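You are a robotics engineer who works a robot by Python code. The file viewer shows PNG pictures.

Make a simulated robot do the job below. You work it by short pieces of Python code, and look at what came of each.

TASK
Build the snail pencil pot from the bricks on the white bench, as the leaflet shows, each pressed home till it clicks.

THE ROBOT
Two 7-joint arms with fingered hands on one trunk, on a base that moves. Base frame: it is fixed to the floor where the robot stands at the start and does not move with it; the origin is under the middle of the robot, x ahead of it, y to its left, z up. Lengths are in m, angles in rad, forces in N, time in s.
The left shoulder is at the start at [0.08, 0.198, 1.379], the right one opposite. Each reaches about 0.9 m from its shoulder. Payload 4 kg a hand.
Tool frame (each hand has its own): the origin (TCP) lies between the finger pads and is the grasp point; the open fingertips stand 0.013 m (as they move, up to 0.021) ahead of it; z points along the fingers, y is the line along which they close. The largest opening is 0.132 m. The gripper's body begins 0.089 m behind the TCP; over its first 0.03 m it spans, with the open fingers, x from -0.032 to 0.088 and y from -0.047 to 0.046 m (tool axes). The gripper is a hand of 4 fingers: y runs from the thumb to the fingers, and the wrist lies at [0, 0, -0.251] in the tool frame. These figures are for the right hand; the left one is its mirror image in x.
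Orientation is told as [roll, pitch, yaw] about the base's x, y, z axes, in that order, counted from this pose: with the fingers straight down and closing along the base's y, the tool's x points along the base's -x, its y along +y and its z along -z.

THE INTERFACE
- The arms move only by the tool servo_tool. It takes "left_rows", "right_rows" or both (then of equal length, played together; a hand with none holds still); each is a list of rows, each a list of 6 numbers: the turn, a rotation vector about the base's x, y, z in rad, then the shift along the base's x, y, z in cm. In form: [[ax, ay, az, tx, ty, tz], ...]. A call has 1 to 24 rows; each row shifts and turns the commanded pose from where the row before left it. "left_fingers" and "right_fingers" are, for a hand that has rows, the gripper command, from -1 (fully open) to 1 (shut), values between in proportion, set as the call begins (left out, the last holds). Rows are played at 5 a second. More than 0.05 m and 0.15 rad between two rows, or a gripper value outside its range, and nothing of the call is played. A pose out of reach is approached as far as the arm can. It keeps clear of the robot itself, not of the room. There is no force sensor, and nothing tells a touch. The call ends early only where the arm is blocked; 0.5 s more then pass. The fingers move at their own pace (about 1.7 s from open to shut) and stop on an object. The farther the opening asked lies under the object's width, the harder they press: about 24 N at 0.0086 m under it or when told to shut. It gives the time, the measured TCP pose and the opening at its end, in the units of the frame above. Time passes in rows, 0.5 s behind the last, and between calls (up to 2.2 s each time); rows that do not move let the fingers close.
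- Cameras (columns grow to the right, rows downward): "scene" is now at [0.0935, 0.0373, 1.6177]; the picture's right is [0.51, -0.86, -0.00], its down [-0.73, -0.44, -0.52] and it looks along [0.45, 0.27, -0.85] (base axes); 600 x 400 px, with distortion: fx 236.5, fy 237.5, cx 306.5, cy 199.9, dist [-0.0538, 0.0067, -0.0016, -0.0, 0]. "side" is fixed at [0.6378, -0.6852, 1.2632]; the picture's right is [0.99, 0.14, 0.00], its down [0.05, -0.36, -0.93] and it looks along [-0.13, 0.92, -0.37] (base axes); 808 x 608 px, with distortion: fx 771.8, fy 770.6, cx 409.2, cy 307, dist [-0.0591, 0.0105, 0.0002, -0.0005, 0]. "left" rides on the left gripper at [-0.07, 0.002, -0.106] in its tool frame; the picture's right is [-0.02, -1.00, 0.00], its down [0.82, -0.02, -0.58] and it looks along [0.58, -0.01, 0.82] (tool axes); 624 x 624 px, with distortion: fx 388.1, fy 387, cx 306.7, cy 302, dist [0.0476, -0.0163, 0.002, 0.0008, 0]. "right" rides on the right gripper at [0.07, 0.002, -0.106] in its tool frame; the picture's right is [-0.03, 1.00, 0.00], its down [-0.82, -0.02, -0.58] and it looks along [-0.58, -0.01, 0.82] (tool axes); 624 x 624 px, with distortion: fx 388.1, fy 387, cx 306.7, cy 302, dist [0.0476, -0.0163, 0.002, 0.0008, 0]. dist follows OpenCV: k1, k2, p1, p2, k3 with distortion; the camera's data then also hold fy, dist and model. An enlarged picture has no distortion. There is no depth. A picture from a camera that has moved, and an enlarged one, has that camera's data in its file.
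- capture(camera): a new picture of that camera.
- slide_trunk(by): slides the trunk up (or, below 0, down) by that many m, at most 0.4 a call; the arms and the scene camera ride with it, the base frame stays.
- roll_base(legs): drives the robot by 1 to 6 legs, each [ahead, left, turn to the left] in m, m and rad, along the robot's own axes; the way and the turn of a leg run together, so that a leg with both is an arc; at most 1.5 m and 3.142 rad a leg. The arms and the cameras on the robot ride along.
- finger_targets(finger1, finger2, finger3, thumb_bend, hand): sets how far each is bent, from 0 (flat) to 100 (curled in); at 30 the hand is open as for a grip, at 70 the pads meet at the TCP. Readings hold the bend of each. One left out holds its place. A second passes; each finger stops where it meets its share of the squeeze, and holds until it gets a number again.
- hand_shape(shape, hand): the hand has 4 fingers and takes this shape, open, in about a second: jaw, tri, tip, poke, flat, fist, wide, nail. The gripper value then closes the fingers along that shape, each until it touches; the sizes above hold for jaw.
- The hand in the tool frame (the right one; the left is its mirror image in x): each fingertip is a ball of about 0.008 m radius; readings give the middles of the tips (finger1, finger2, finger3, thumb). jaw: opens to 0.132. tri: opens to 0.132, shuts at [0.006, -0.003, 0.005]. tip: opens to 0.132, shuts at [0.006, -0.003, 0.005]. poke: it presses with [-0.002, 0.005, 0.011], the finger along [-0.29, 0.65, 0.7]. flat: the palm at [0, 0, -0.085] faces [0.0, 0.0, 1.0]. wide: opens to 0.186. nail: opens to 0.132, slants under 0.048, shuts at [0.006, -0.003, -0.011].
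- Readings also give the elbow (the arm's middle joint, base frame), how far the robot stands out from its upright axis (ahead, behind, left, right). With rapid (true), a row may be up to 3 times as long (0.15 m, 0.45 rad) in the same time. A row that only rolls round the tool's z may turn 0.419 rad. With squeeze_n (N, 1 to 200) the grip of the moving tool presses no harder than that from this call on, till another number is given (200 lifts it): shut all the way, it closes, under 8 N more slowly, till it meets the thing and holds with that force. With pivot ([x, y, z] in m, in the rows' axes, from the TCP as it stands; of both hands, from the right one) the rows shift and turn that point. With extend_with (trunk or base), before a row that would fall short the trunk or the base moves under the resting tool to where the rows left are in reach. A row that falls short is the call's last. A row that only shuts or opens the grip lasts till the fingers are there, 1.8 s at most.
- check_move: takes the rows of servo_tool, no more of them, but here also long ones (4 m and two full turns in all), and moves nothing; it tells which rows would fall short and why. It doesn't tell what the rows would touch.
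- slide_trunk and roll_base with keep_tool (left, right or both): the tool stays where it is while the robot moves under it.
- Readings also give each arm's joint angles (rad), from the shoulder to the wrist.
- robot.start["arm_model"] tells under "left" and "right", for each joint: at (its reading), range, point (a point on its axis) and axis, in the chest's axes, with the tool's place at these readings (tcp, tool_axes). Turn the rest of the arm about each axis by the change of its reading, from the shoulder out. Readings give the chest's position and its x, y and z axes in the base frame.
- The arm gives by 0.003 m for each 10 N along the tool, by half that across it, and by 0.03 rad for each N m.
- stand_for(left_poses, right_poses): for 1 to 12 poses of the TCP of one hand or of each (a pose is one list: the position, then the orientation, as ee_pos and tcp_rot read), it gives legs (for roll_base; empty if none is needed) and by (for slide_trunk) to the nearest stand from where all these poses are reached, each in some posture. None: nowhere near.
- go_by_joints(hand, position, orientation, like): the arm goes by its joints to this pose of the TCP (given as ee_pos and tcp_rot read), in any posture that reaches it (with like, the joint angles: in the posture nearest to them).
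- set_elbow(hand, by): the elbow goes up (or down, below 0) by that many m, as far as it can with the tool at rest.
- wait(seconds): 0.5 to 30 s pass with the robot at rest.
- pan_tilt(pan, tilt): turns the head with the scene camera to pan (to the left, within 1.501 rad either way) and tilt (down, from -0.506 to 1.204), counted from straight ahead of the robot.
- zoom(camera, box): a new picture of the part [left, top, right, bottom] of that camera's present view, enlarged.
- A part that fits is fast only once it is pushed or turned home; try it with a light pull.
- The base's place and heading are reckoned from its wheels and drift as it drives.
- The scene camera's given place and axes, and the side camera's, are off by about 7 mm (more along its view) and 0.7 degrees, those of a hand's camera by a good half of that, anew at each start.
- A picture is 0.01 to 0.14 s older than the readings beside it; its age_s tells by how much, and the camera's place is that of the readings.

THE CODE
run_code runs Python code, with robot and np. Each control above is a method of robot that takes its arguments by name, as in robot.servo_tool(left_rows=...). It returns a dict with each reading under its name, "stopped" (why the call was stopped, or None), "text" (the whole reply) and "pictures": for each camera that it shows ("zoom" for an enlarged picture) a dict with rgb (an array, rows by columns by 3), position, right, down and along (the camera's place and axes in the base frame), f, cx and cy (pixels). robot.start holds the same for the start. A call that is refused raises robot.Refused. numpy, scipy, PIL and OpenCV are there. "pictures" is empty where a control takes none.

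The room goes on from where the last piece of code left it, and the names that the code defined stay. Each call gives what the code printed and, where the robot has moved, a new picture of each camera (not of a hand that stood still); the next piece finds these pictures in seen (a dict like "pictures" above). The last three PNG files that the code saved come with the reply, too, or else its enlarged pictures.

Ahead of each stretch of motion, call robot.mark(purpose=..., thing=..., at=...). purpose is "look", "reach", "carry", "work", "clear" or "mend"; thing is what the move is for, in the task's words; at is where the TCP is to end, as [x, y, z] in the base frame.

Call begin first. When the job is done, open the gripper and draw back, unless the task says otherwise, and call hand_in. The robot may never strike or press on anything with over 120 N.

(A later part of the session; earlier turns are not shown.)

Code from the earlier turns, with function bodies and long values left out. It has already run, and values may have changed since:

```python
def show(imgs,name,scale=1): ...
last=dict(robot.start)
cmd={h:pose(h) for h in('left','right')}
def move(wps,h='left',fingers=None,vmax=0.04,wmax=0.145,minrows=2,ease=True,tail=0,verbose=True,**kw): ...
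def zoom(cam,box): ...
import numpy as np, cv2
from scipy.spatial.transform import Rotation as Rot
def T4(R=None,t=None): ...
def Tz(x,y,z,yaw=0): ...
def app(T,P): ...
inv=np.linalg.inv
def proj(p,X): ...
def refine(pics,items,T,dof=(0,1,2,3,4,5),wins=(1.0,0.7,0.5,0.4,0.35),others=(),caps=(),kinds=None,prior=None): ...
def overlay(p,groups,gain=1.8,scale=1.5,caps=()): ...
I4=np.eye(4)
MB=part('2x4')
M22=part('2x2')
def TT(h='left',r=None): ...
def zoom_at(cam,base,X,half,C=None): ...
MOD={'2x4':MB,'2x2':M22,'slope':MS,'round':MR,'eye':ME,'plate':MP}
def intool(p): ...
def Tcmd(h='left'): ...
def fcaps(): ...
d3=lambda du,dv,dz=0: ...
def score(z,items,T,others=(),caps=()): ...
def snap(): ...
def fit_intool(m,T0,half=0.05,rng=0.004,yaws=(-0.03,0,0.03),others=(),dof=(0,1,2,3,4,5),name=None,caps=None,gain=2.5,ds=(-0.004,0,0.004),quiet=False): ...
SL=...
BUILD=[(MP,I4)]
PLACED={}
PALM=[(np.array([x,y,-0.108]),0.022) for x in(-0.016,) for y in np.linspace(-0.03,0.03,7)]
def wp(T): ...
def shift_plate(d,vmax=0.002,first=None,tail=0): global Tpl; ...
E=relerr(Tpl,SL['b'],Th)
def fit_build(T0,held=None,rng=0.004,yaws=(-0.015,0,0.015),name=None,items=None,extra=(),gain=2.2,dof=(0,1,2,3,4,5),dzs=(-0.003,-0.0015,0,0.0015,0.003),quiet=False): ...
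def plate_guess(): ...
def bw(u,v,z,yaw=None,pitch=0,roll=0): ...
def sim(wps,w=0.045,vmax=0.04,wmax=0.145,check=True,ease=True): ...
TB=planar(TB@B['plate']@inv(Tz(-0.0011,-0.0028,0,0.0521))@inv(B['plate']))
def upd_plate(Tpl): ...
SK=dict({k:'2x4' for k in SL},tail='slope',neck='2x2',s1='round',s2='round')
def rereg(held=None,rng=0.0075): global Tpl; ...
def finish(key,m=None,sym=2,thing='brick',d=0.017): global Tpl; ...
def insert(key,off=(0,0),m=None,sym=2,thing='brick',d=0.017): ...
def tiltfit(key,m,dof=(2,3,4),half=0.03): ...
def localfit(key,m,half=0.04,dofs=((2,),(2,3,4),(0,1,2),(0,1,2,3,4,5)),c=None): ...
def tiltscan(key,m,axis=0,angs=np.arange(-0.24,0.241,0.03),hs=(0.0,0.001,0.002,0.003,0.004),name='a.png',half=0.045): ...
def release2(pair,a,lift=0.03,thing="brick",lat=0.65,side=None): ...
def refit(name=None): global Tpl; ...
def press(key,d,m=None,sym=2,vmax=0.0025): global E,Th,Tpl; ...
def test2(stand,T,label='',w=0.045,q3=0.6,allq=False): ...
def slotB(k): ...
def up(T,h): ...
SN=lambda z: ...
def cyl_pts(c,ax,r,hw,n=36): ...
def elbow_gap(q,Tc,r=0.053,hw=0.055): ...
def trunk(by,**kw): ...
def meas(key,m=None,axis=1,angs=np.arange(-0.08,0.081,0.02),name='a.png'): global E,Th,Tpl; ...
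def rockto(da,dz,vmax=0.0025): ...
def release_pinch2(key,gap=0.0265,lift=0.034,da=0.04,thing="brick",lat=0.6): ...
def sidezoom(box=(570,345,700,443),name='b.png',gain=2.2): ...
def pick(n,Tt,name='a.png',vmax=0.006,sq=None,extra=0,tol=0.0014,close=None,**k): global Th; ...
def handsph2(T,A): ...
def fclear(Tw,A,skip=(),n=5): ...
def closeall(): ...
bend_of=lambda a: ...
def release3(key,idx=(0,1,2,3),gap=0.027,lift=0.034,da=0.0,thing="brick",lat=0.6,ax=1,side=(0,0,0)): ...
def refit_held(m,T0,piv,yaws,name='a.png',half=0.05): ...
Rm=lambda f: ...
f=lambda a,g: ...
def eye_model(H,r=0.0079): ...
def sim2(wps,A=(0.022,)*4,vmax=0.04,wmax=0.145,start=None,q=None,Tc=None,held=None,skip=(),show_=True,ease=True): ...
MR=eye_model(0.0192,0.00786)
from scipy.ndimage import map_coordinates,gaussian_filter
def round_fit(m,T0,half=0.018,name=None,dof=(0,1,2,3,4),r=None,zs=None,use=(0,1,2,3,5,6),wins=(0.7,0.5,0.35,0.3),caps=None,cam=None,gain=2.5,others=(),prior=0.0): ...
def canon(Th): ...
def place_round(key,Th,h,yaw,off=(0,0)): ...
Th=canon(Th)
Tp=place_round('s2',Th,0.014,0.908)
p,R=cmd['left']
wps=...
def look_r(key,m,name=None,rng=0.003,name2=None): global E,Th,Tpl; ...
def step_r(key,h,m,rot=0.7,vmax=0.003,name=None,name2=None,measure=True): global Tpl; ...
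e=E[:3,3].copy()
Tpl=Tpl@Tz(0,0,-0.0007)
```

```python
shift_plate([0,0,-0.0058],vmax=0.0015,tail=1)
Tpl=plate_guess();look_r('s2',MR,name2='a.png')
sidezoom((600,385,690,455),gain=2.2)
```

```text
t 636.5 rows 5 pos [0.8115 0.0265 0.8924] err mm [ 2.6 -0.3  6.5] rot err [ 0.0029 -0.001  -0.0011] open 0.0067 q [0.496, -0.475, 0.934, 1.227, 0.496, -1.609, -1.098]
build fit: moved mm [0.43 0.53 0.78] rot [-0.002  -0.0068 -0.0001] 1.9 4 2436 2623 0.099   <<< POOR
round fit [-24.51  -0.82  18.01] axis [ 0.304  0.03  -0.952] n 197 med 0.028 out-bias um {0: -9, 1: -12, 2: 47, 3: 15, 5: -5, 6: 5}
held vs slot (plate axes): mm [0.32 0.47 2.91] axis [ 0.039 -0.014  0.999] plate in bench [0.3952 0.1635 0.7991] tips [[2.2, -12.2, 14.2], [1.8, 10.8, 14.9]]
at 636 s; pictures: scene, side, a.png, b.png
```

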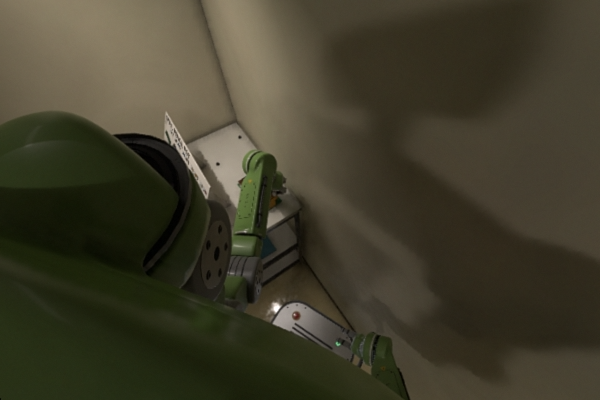

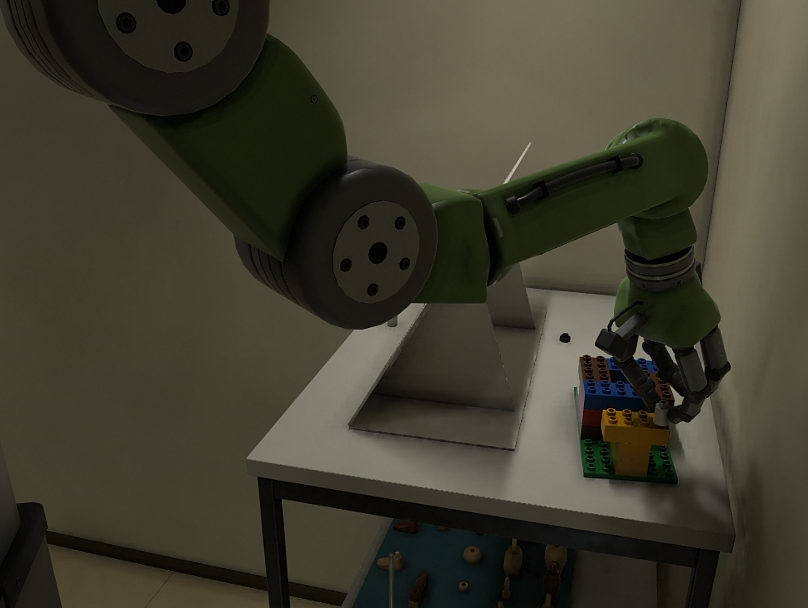

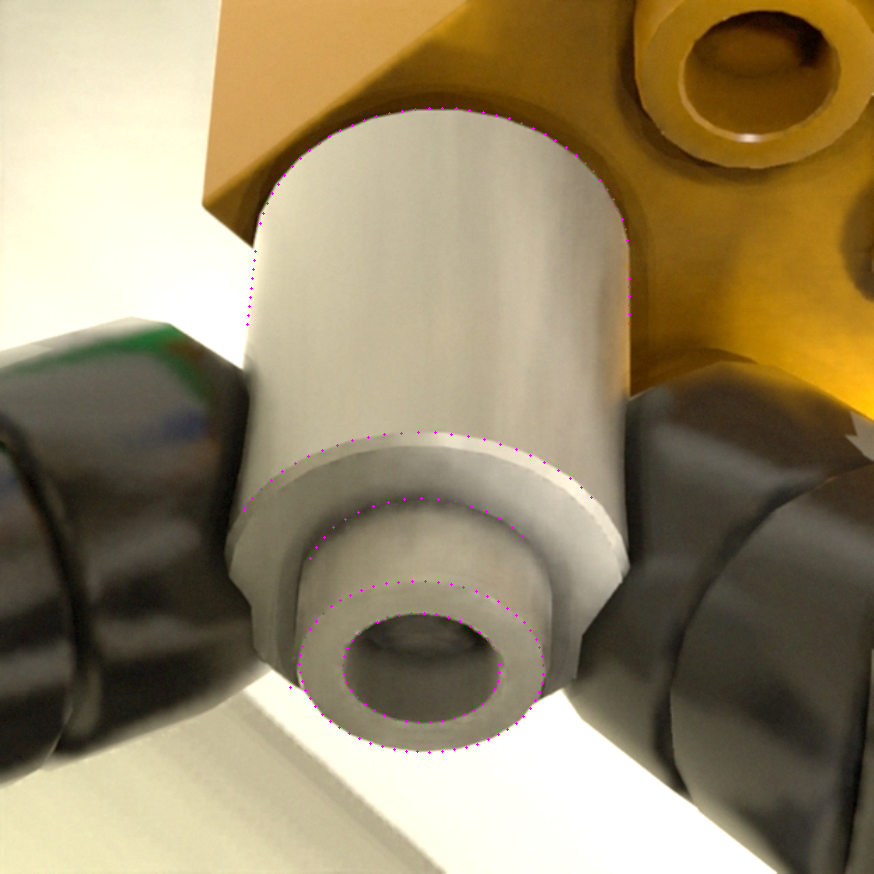

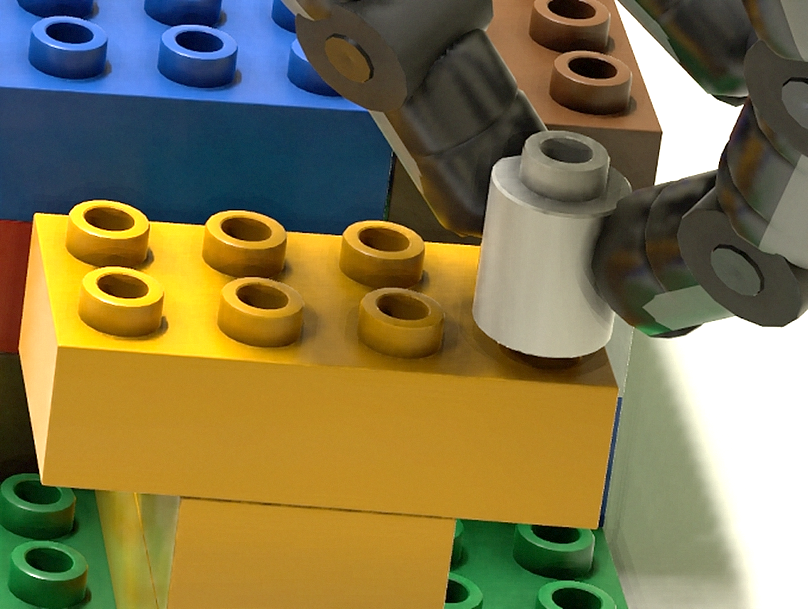

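```python
shift_plate([-0.0007,0.0002,-0.0035],vmax=0.0012,tail=1)
Tpl=plate_guess();look_r('s2',MR,name2='a.png')
sidezoom((600,385,690,455),gain=2.2)
```

```text
t 637.8 rows 4 pos [0.8113 0.0271 0.8907] err mm [ 2.1 -0.4  8.3] rot err [0.0049 0.001  0.0009] open 0.0068 q [0.496, -0.466, 0.929, 1.222, 0.494, -1.606, -1.1]
build fit: moved mm [ 0.17 -0.99  0.05] rot [-0.0046 -0.0059  0.0018] 1.83 4 2033 2586 0.098   <<< POOR
round fit [-24.66  -0.7   17.33] axis [ 0.324  0.037 -0.945] n 195 med 0.025 out-bias um {0: -7, 1: -11, 2: 18, 3: 17, 5: -9, 6: 7}
held vs slot (plate axes): mm [0.27 1.22 2.67] axis [0.03  0.006 1.   ] plate in bench [0.3937 0.1635 0.7984] tips [[1.6, -11.7, 15.1], [1.8, 11.0, 14.3]]
at 638 s; pictures: scene, side, a.png, b.png
```

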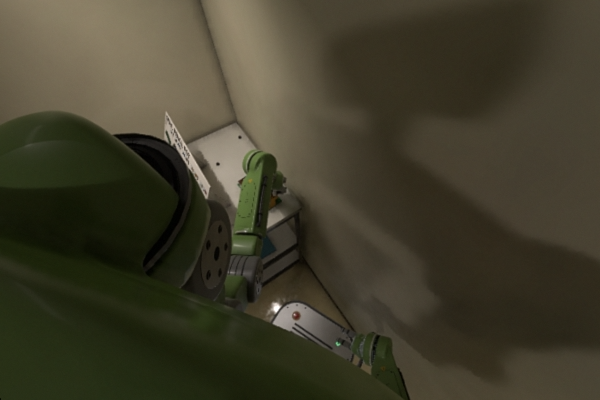

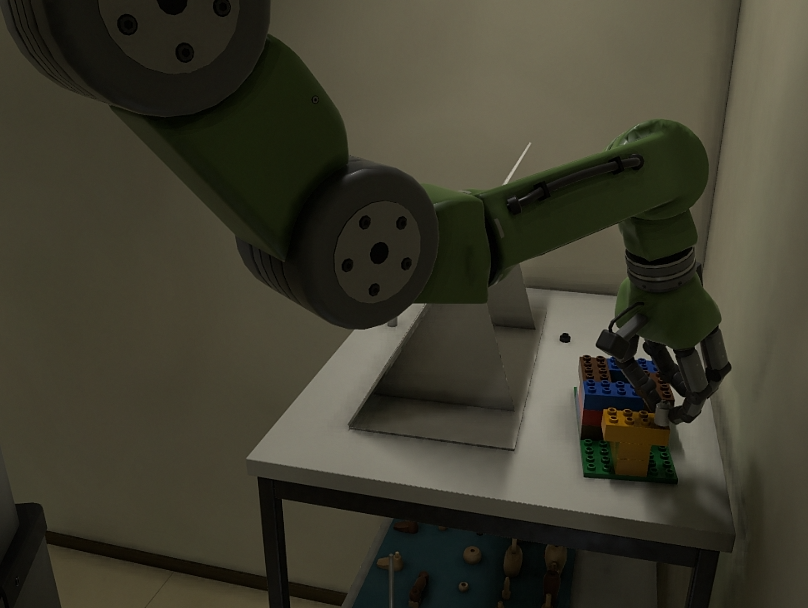

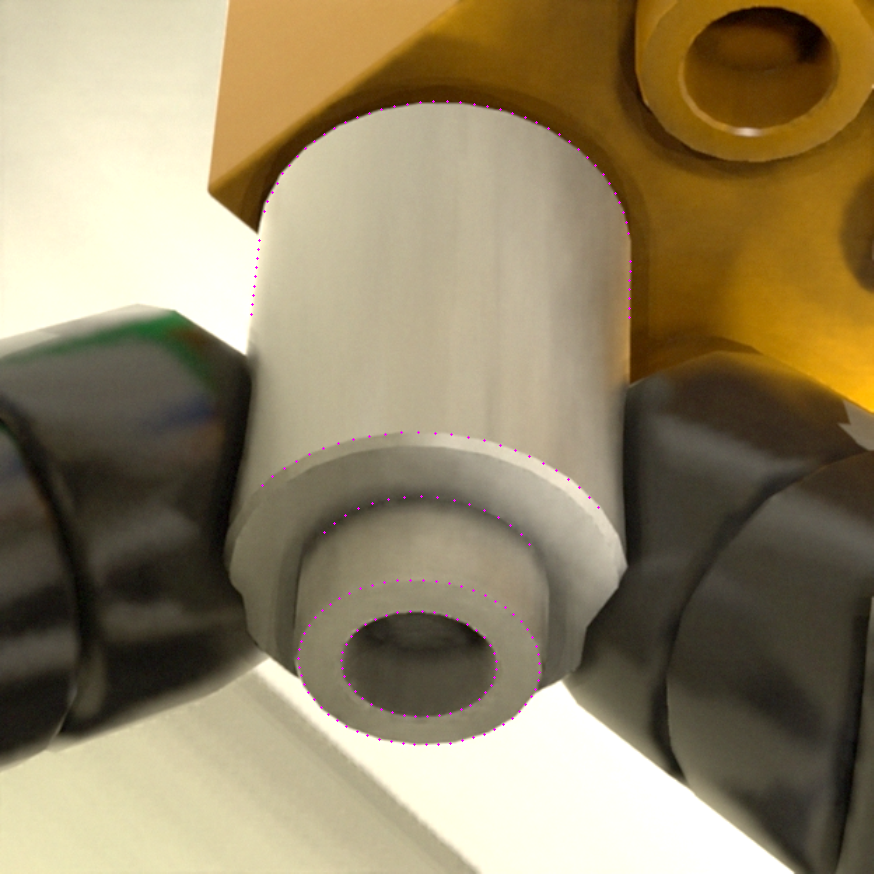

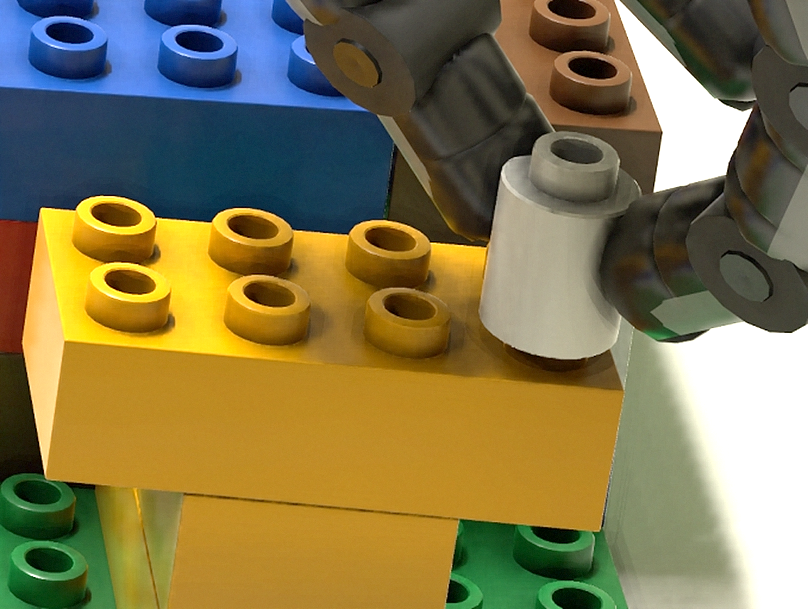

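```python
sidezoom((598,428,672,484),name='a.png',gain=2.0)
sidezoom((570,340,700,490),name='b.png',gain=2.0)
```

```text
at 638 s; pictures: a.png, b.png
```

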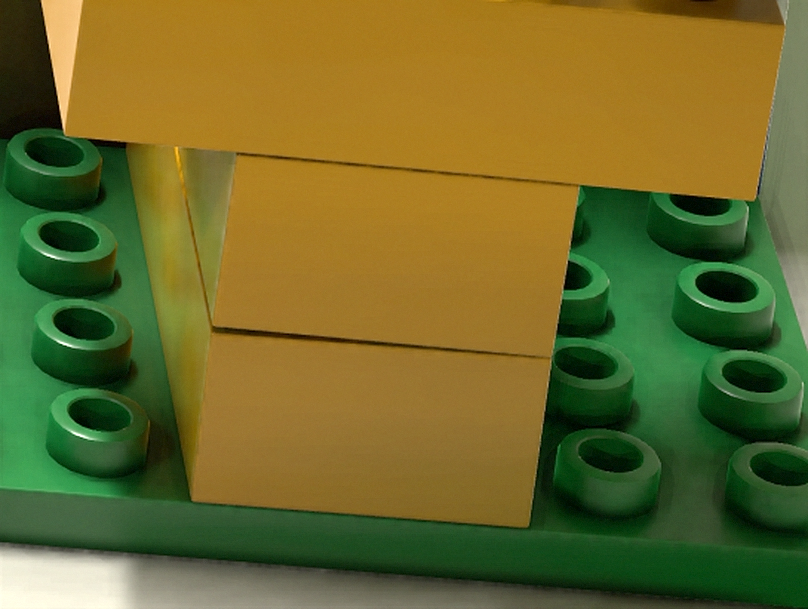

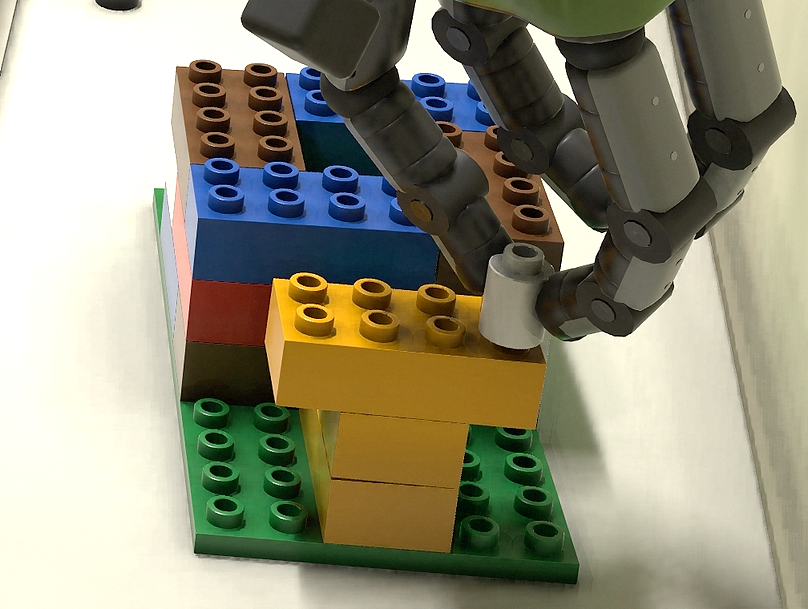

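```python
shift_plate([-0.0010,-0.0021,0.0],vmax=0.0008,tail=1)
Tpl=plate_guess();look_r('s2',MR)
sidezoom((598,385,690,484),gain=2.0)
```

```text
t 639.1 rows 4 pos [0.8109 0.0273 0.8906] err mm [ 3.8 -1.2  8.2] rot err [ 0.0036 -0.0003  0.0022] open 0.0069 q [0.499, -0.468, 0.929, 1.223, 0.496, -1.604, -1.103]
build fit: moved mm [ 0.33 -1.25 -0.03] rot [-0.0055 -0.0069  0.003 ] 1.78 4 1979 2555 0.098   <<< POOR
round fit [-24.59  -0.39  17.24] axis [ 0.316  0.041 -0.948] n 205 med 0.024 out-bias um {0: -5, 1: -9, 2: -9, 3: 5, 5: -2, 6: -6}
held vs slot (plate axes): mm [0.27 1.2  2.71] axis [0.039 0.001 0.999] plate in bench [0.3935 0.1633 0.7983] tips [[2.9, -11.8, 13.7], [3.7, 11.2, 13.9]]
at 639 s; pictures: scene, side, b.png
```

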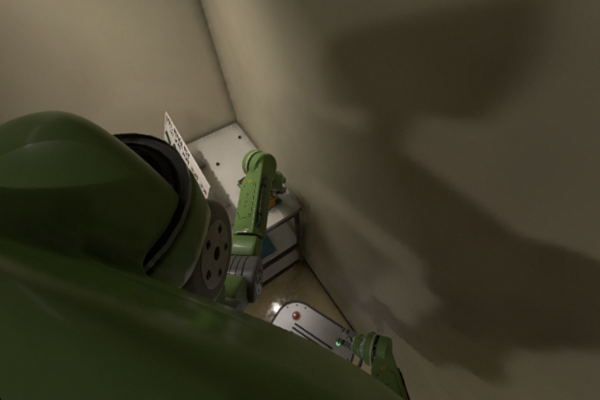

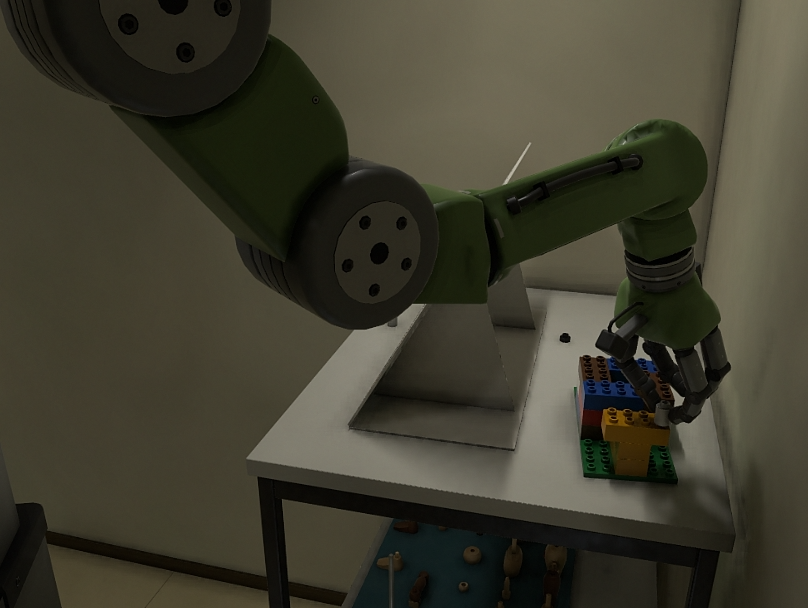

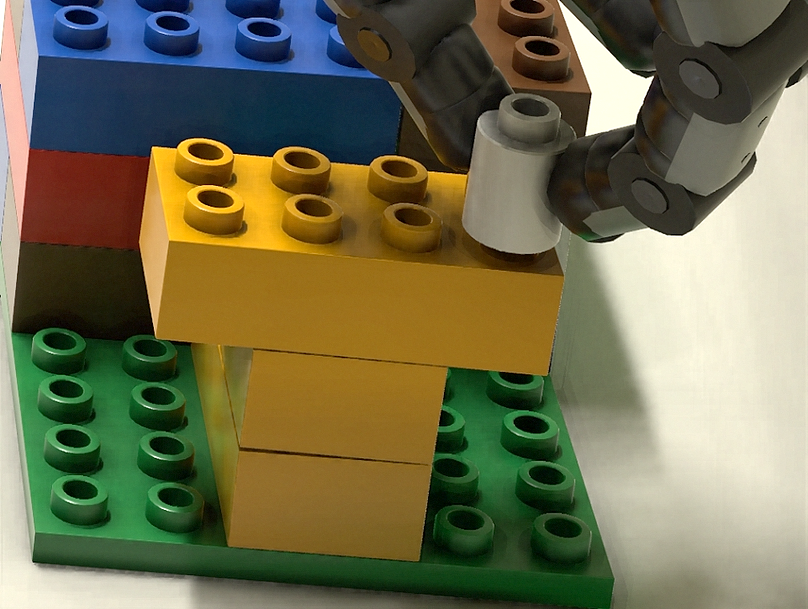

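```python
shift_plate([-0.0008,0.0007,-0.003],first=[-0.0008,0.0007,-0.0005],vmax=0.001,tail=1)
Tpl=plate_guess();look_r('s2',MR)
sidezoom((598,385,690,484),gain=2.0)
```

```text
t 640.6 rows 5 pos [0.8108 0.0275 0.8903] err mm [ 3.  -1.8 10.9] rot err [ 0.0022 -0.0016  0.0036] open 0.0073 q [0.503, -0.463, 0.925, 1.216, 0.499, -1.6, -1.107]
build fit: moved mm [ 1.06 -1.21  0.22] rot [-0.0043 -0.0066  0.0025] 1.82 4 1992 2580 0.095   <<< POOR
round fit [-24.85   0.24  16.56] axis [ 0.336  0.038 -0.941] n 209 med 0.027 out-bias um {0: -5, 1: -16, 2: 30, 3: 15, 5: -8, 6: 2}
held vs slot (plate axes): mm [0.13 1.34 2.72] axis [0.02  0.013 1.   ] plate in bench [0.3936 0.1626 0.7985] tips [[1.5, -12.5, 14.4], [3.9, 11.8, 13.5]]
at 641 s; pictures: scene, side, b.png
```

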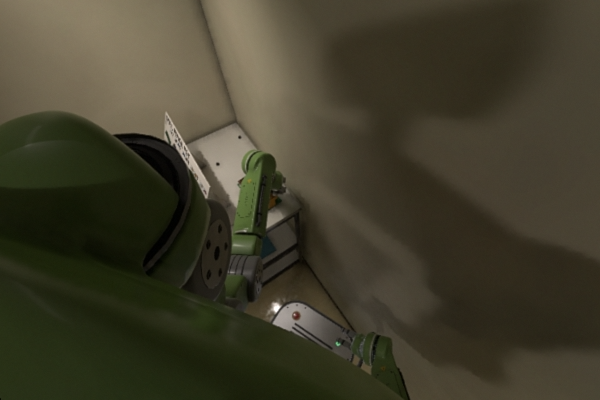

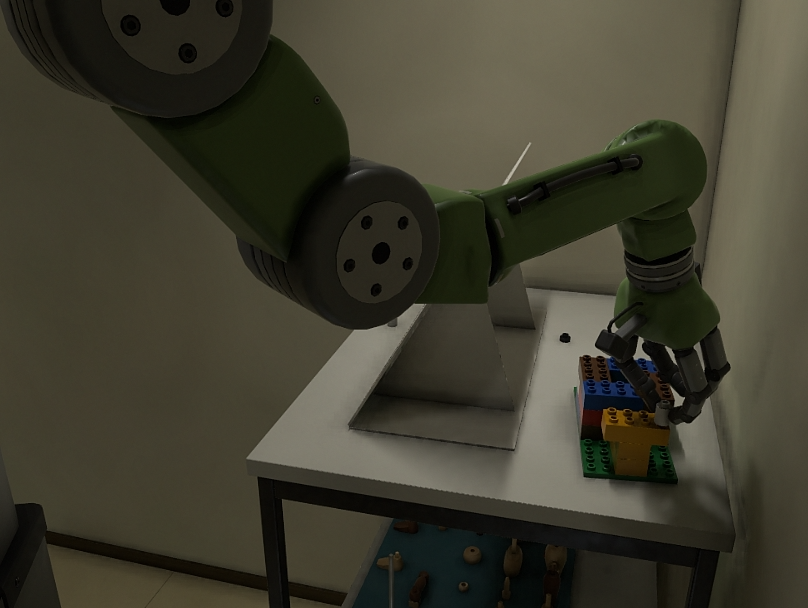

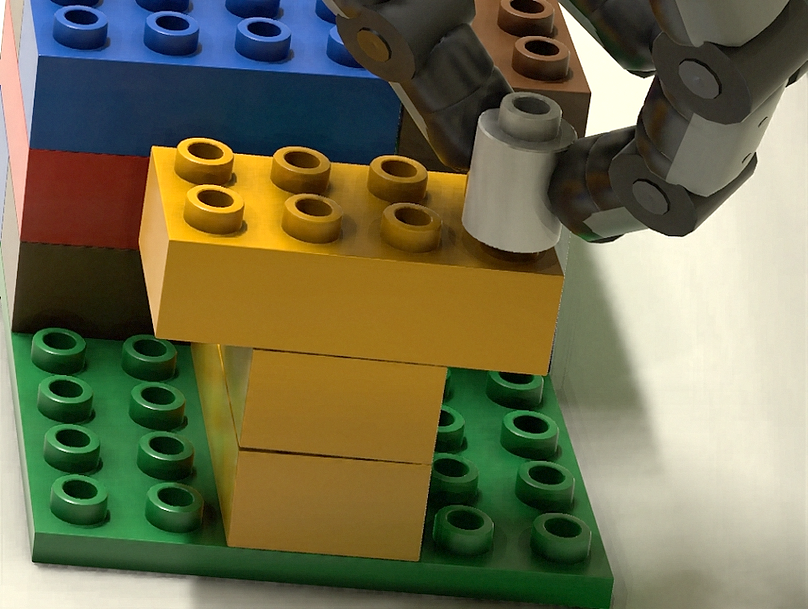

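```python
def head_fit(Th_=None,m=MR,name=None):
    T0=Tpl@SL['head'];oth=([(m,Th_)] if Th_ is not None else [])+[(MOD[SK[k]],Tpl@SL[k]) for k in PLACED if k in('s1','s2','e1','e2')]
    z=intool(zoom_at('left',intool(seen['left']),app(T0,[0,0,0.019]),0.042));caps=fcaps()+PALM
    T1,inf=refine(z,[(MB,I4)],T0,others=oth,caps=caps,wins=(1.2,1.0,0.8,0.6,0.45,0.35),dof=(0,1,2,3,4,5))
    D=inv(Tpl)@T1;print('head vs slot mm',np.round((D[:3,3]-SL['head'][:3,3])*1000,2),'axis',np.round(D[:3,2],4),inf['n'],inf['tot'],inf['med'])
    if name:show(overlay(z,[([(MB,I4)],T1)],gain=2.5,scale=1.3,caps=caps),name)
    return T1@inv(SL['head'])
Tph=head_fit(Th,name='a.png')
Eh=inv(Tph)@Th;print('round vs head slot',np.round((Eh[:3,3]-SL['s2'][:3,3])*1000,2),np.round(Eh[:3,2],3))
sidezoom((640,395,682,435),name='b.png',gain=2.6)
z=zoom('left',(280,170,400,290));show(np.clip(255*(z['rgb']/255.*3.5)**0.7,0,255).astype(np.uint8),'c.png')
```

```text
head vs slot mm [-0.35  0.25  0.09] axis [0.0083 0.0264 0.9996] 487 516 0.057
round vs head slot [0.36 0.48 3.35] [ 0.012 -0.014  1.   ]
at 641 s; pictures: a.png, b.png, c.png
```

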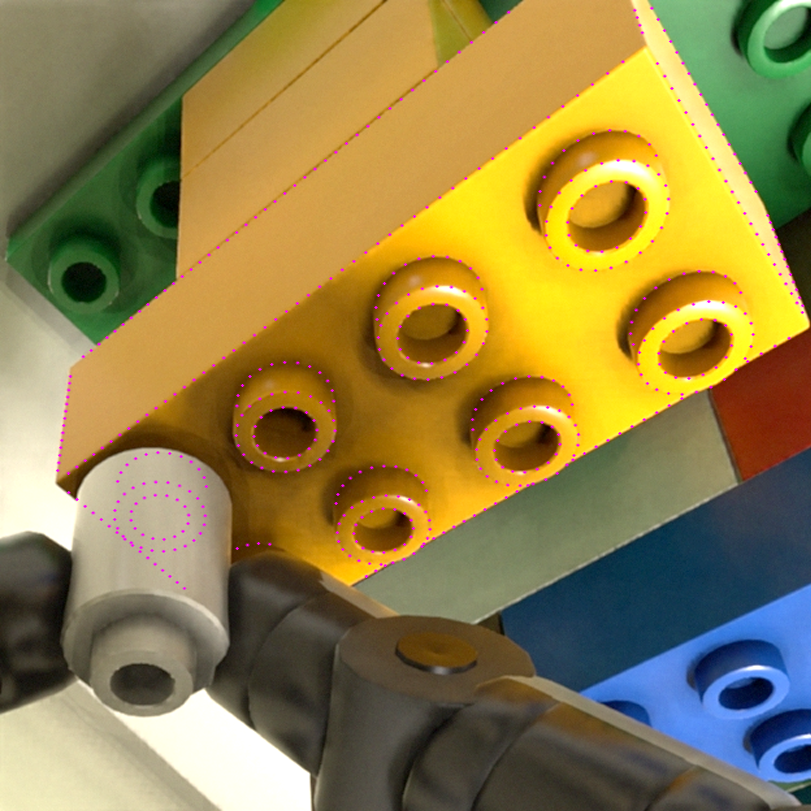

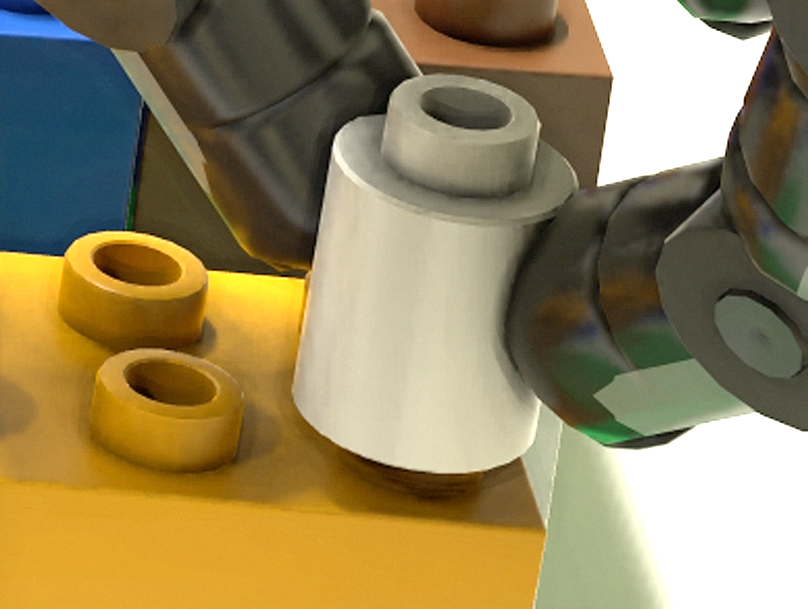

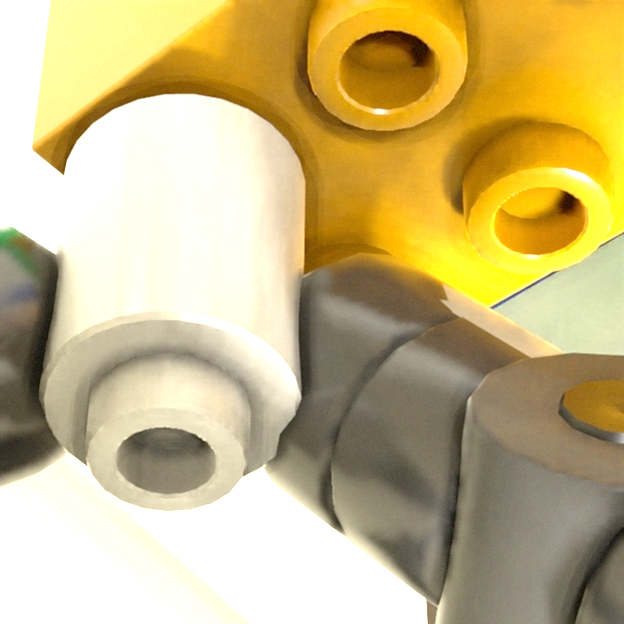

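```python
robot.mark(purpose="mend",thing="white round brick",at=[float(x) for x in cmd['left'][0]+[0,0,0.013]])
shift_plate([0.0019,0.0014,0.0132],vmax=0.003,tail=1)
Tpl=plate_guess();look_r('s2',MR)
Tph=head_fit(Th)
Eh=inv(Tph)@Th;print('round vs head slot',np.round((Eh[:3,3]-SL['s2'][:3,3])*1000,2),np.round(Eh[:3,2],3))
sidezoom((598,385,690,484),gain=2.0)
```

```text
t 642.3 rows 6 pos [0.8112 0.0262 0.8935] err mm [ 2.1 -1.2  0.9] rot err [0.0014 0.0032 0.0016] open 0.0067 q [0.492, -0.48, 0.941, 1.23, 0.497, -1.618, -1.089]
build fit: moved mm [-0.16 -0.85  0.31] rot [-0.0037 -0.0068  0.0013] 1.69 4 2128 2708 0.092   <<< POOR
round fit [-23.42  -0.09  21.28] axis [ 0.369  0.052 -0.928] n 114 med 0.093 out-bias um {0: 46, 1: -25, 2: -23, 3: -34, 5: -19, 6: 3}
held vs slot (plate axes): mm [0.36 3.27 1.89] axis [0.004 0.054 0.999] plate in bench [0.3938 0.1639 0.7986] tips [[-1.0, -11.5, 17.3], [-0.9, 13.5, 16.1]]
head vs slot mm [-0.33  0.22  0.1 ] axis [0.0083 0.0252 0.9996] 481 511 0.055
round vs head slot [0.61 2.48 2.53] [-0.004  0.029  1.   ]
at 642 s; pictures: scene, left, side, b.png
```

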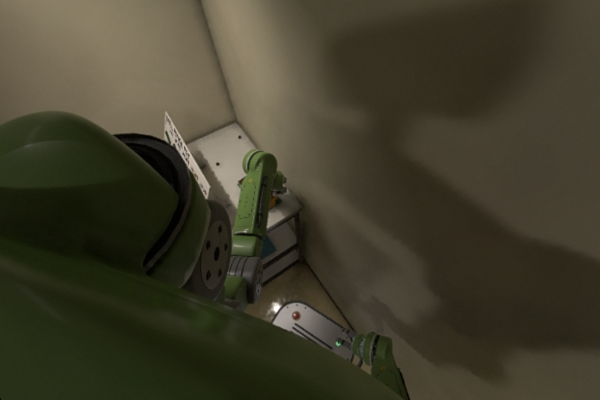

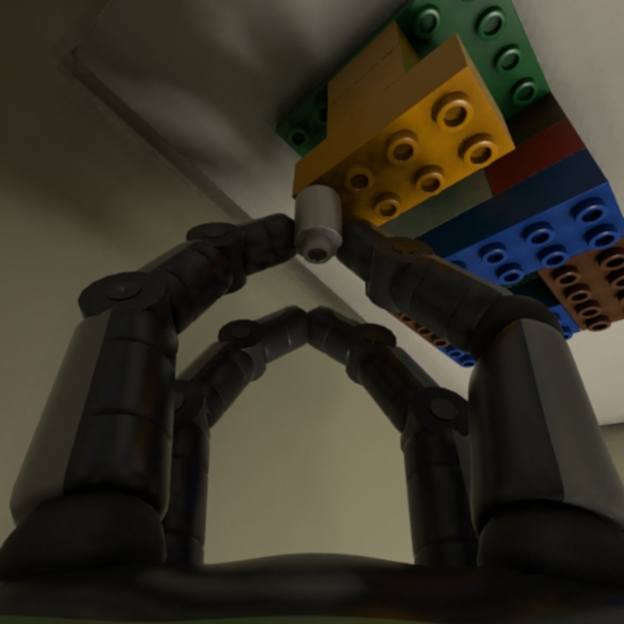

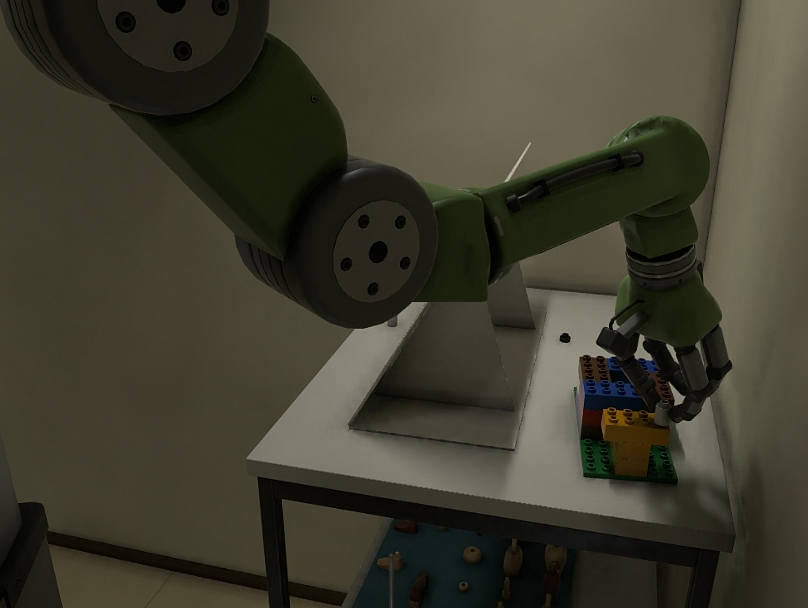

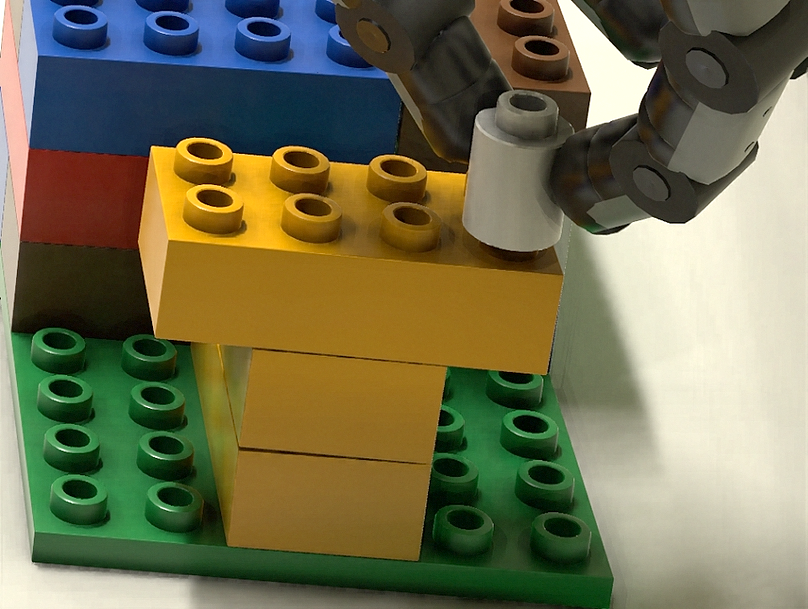

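```python
def held_fit(m,T0,name=None,rng=0.003):
    T=fit_intool(m,T0,half=0.022,rng=rng,yaws=(0,),dof=(0,1,2,3,4),ds=(-0.003,0,0.003),quiet=True)
    return canon(round_fit(m,T,name=name))
def look_h(key,m,name=None,base=False):
    """held round part against the head brick itself"""
    global Tpl,Th,E,Tph
    snap();Th=held_fit(m,Th,name=name)
    Tpl=fit_build(plate_guess(),held=(m,Th),rng=0.003,quiet=True,items=[it for it in BUILD if it[1] is not SL['head'] and it[1] is not SL['neck']],extra=[(MB,plate_guess()@SL['head']),(M22,plate_guess()@SL['neck'])])
    Tph=head_fit(Th,m);Eh=inv(Tph)@Th;e=Eh[:3,3]-SL[key][:3,3];E=T4(np.eye(3),e)
    print('held vs slot on head: mm',np.round(e*1000,2),'axis',np.round(Eh[:3,2],3),'tips',np.round(app(inv(Th),np.array(last['left_fingertips']))[[0,3]]*1000,1).tolist())
Th=T4(Th[:3,:3],[-0.0248,-0.0005,0.019])
look_h('s2',MR,name='a.png')
sidezoom((640,395,682,435),name='b.png',gain=2.6)
```

```text
round fit [-25.16  -0.64  18.81] axis [ 0.331  0.001 -0.944] n 210 med 0.031 out-bias um {0: -5, 1: -12, 2: -6, 3: 23, 5: -11, 6: 19}
head vs slot mm [-0.29  0.26  0.17] axis [0.0079 0.0256 0.9996] 481 506 0.057
held vs slot on head: mm [1.93 0.29 4.21] axis [-0.011 -0.036  0.999] tips [[2.3, -12.9, 14.9], [2.0, 12.1, 15.1]]
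at 642 s; pictures: a.png, b.png
```

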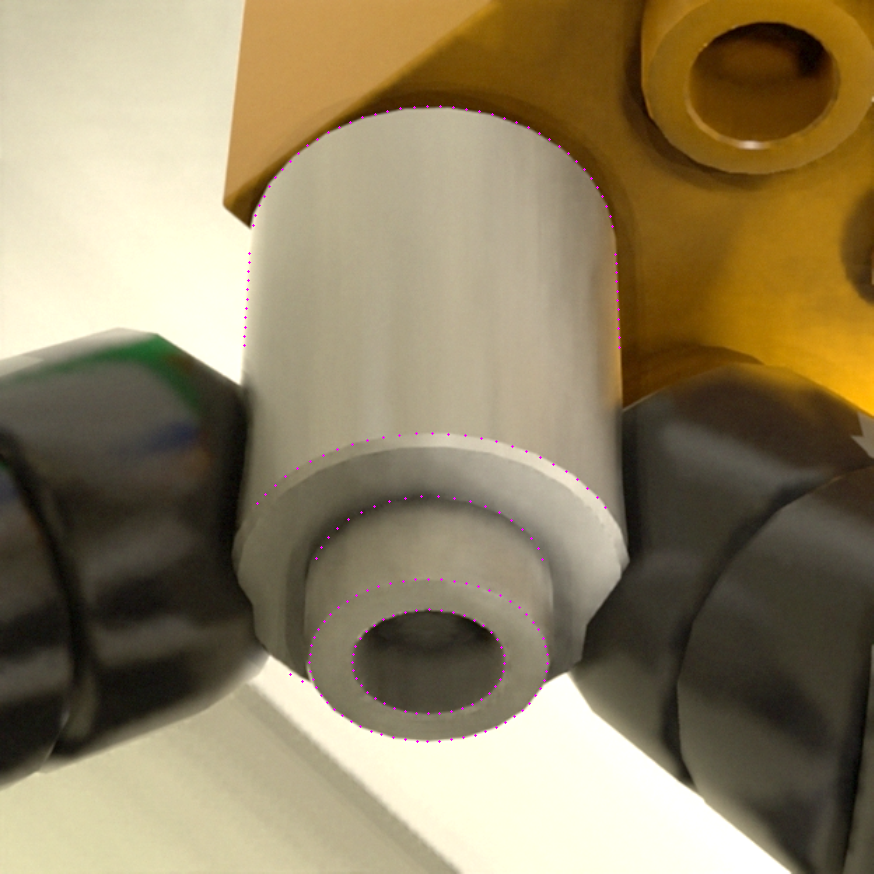

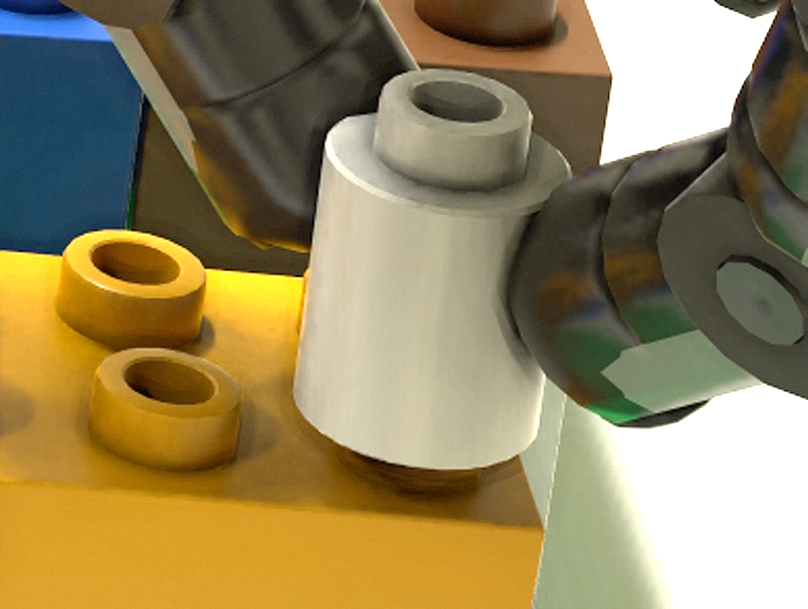

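```python
SOFF=None
def side_off(key,m,box=(600,380,690,448),name=None,Tref=None,verbose=True):
    """offset of the held round part from its slot, by both cameras"""
    global SOFF
    z=zoom('side',box);W=TT();Tw=W@Tph;C=np.array(z['position']);caps=[(app(W,c),r) for c,r in fcaps()]
    items=[(MB,SL['head'])]+[(MOD[SK[k]],SL[k]) for k in PLACED if k in('s1','s2','e1','e2')]
    d=app(Tw,SL[key][:3,3])-C;d/=np.linalg.norm(d);a=np.cross(d,[0,0,1]);a/=np.linalg.norm(a);b=np.cross(a,d)
    best=None
    for s,t in ([(s,t) for s in np.arange(-0.03,0.0301,0.001) for t in np.arange(-0.02,0.0201,0.001)] if SOFF is None else [(SOFF[0]+s,SOFF[1]+t) for s in np.arange(-0.003,0.0031,0.0005) for t in np.arange(-0.003,0.0031,0.0005)]):
        D=T4(np.eye(3),s*a+t*b)
        if best is None:
            P,Dn=[],[]
            for mm,L in items[:1]:
                k=(mm['K']==0)|(mm['K']==1);P.append(app(Tw@L,mm['P'][k]))
            P=np.concatenate(P);g=np.linalg.norm(np.stack(np.gradient(gaussian_filter(z['rgb'].astype(float),(2,2,0)),axis=(0,1))),axis=(0,3));best=(-1,0,0)
        q=proj(z,P+s*a+t*b);v=map_coordinates(g,[q[:,1],q[:,0]],order=1).mean()
        if v>best[0]:best=(v,s,t)
    _,s,t=best;D=T4(np.eye(3),s*a+t*b);caps=[(c+D[:3,3],r) for c,r in caps];Tr=D@W@Th
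    T1,inf=refine(z,items,D@Tw,others=[(m,Tr)],caps=caps+[(app(Tr,[0,0,h]),0.0095) for h in np.linspace(0,m['H'],4)],wins=(1.0,0.7,0.5,0.35),dof=(0,1,2))
    sh=T1[:3,3]-Tw[:3,3];SOFF=(sh@a,sh@b);Tr=T4(np.eye(3),sh)@W@Th
    T2=round_fit(m,Tr,cam=z,dof=(1,2) if abs(Tr[:3,1]@a)>abs(Tr[:3,0]@a) else (0,2),caps=[(c+sh-D[:3,3],r) for c,r in caps],wins=(1.0,0.7,0.5,0.35),name=name)
    dd=T1[:3,:3].T@(T2[:3,3]-Tr[:3,3]);A=T1[:3,:3].T
    ray=Tph[:3,:3].T@(Th[:3,3]-intool(seen['left'])['position']);ray/=np.linalg.norm(ray)
    M=np.array([A@a,A@b]);lam=np.linalg.lstsq((M@ray)[:,None],M@dd,rcond=None)[0][0];res=M@dd-M@ray*lam
    e=(inv(Tph)@Th)[:3,3]-SL[key][:3,3]
    print('side: shift',np.round(np.array(SOFF)*1000,1),inf['n'],inf['med'],'seen off (right,up) mm',np.round(M@dd*1000,2),'depth corr mm %.2f'%(lam*1000),'rest',np.round(res*1000,2),'=> offset',np.round((e+lam*ray)*1000,2))
    return e+lam*ray,lam
e2,lam=side_off('s2',MR,name='a.png')
```

```text
round fit [796.98  19.69 870.65] axis [-0.008  0.009  1.   ] n 177 med 0.129 out-bias um {0: -71, 1: 30, 2: -48, 3: -74, 5: 10, 6: -20}
side: shift [-2.3  4.8] 298 0.104 seen off (right,up) mm [-0.29  0.47] depth corr mm -1.04 rest [0.06 0.05] => offset [ 2.42 -0.2   4.99]
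at 642 s; pictures: a.png
```

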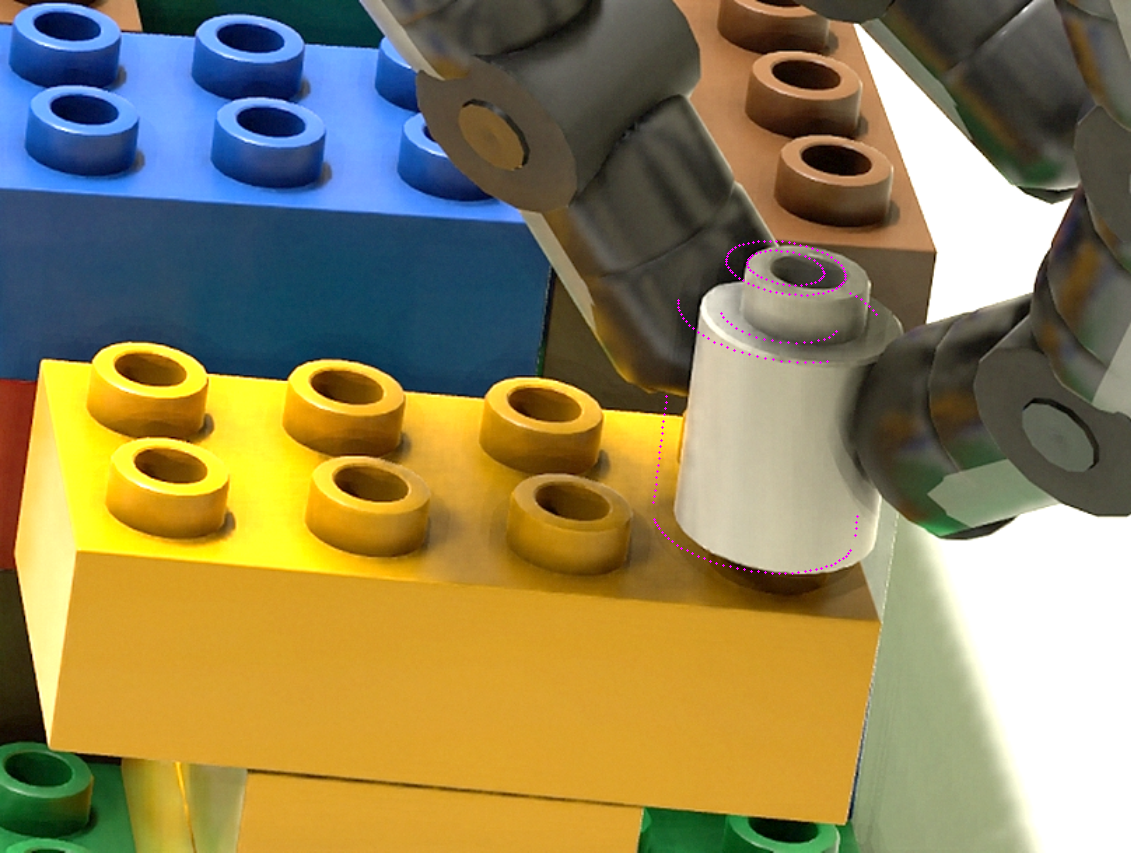

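```python
z=zoom('side',(600,380,690,448));W=TT();Tw=W@Tph;C=np.array(z['position'])
d=app(Tw,SL['s2'][:3,3])-C;d/=np.linalg.norm(d);a=np.cross(d,[0,0,1]);a/=np.linalg.norm(a);b=np.cross(a,d)
items=[(MB,SL['head'])];best=None
for s in np.arange(-0.006,0.0041,0.0005):
    for t in np.arange(0.001,0.0091,0.0005):
        T=T4(np.eye(3),s*a+t*b)@Tw;v=score(z,items,T,(),())
        if best is None or v>best[0]:best=(v,s,t,T)
print(best[:3])
T1,inf=refine(z,items,best[3],caps=(),wins=(0.6,0.5,0.35),dof=(0,1,2,3,4,5));print(inf['n'],inf['med'],np.round((inv(Tw)@T1)[:3,3]*1000,2),Rot.from_matrix((inv(Tw)@T1)[:3,:3]).as_rotvec())
show(overlay(z,[(items,best[3]),([(MR,I4)],best[3]@inv(Tph)@Th)],gain=2.0,scale=1.4),'a.png')
print(z.keys(),z['f'],z['cx'],z['cy'],z['rgb'].shape)
```

```text
(0.7423706898578469, np.float64(-0.0004999999999999952), np.float64(0.0045000000000000005))
530 0.058 [-1.38 -0.71  4.78] [0.0053 0.001  0.0102]
dict_keys(['position', 'right', 'down', 'along', 'f', 'cx', 'cy', 'age_s', 'rgb', ('g', 1.15), ('g', 0.92)]) 6774.4 -1682.1 -643.5 (609, 808, 3)
at 642 s; pictures: a.png
```

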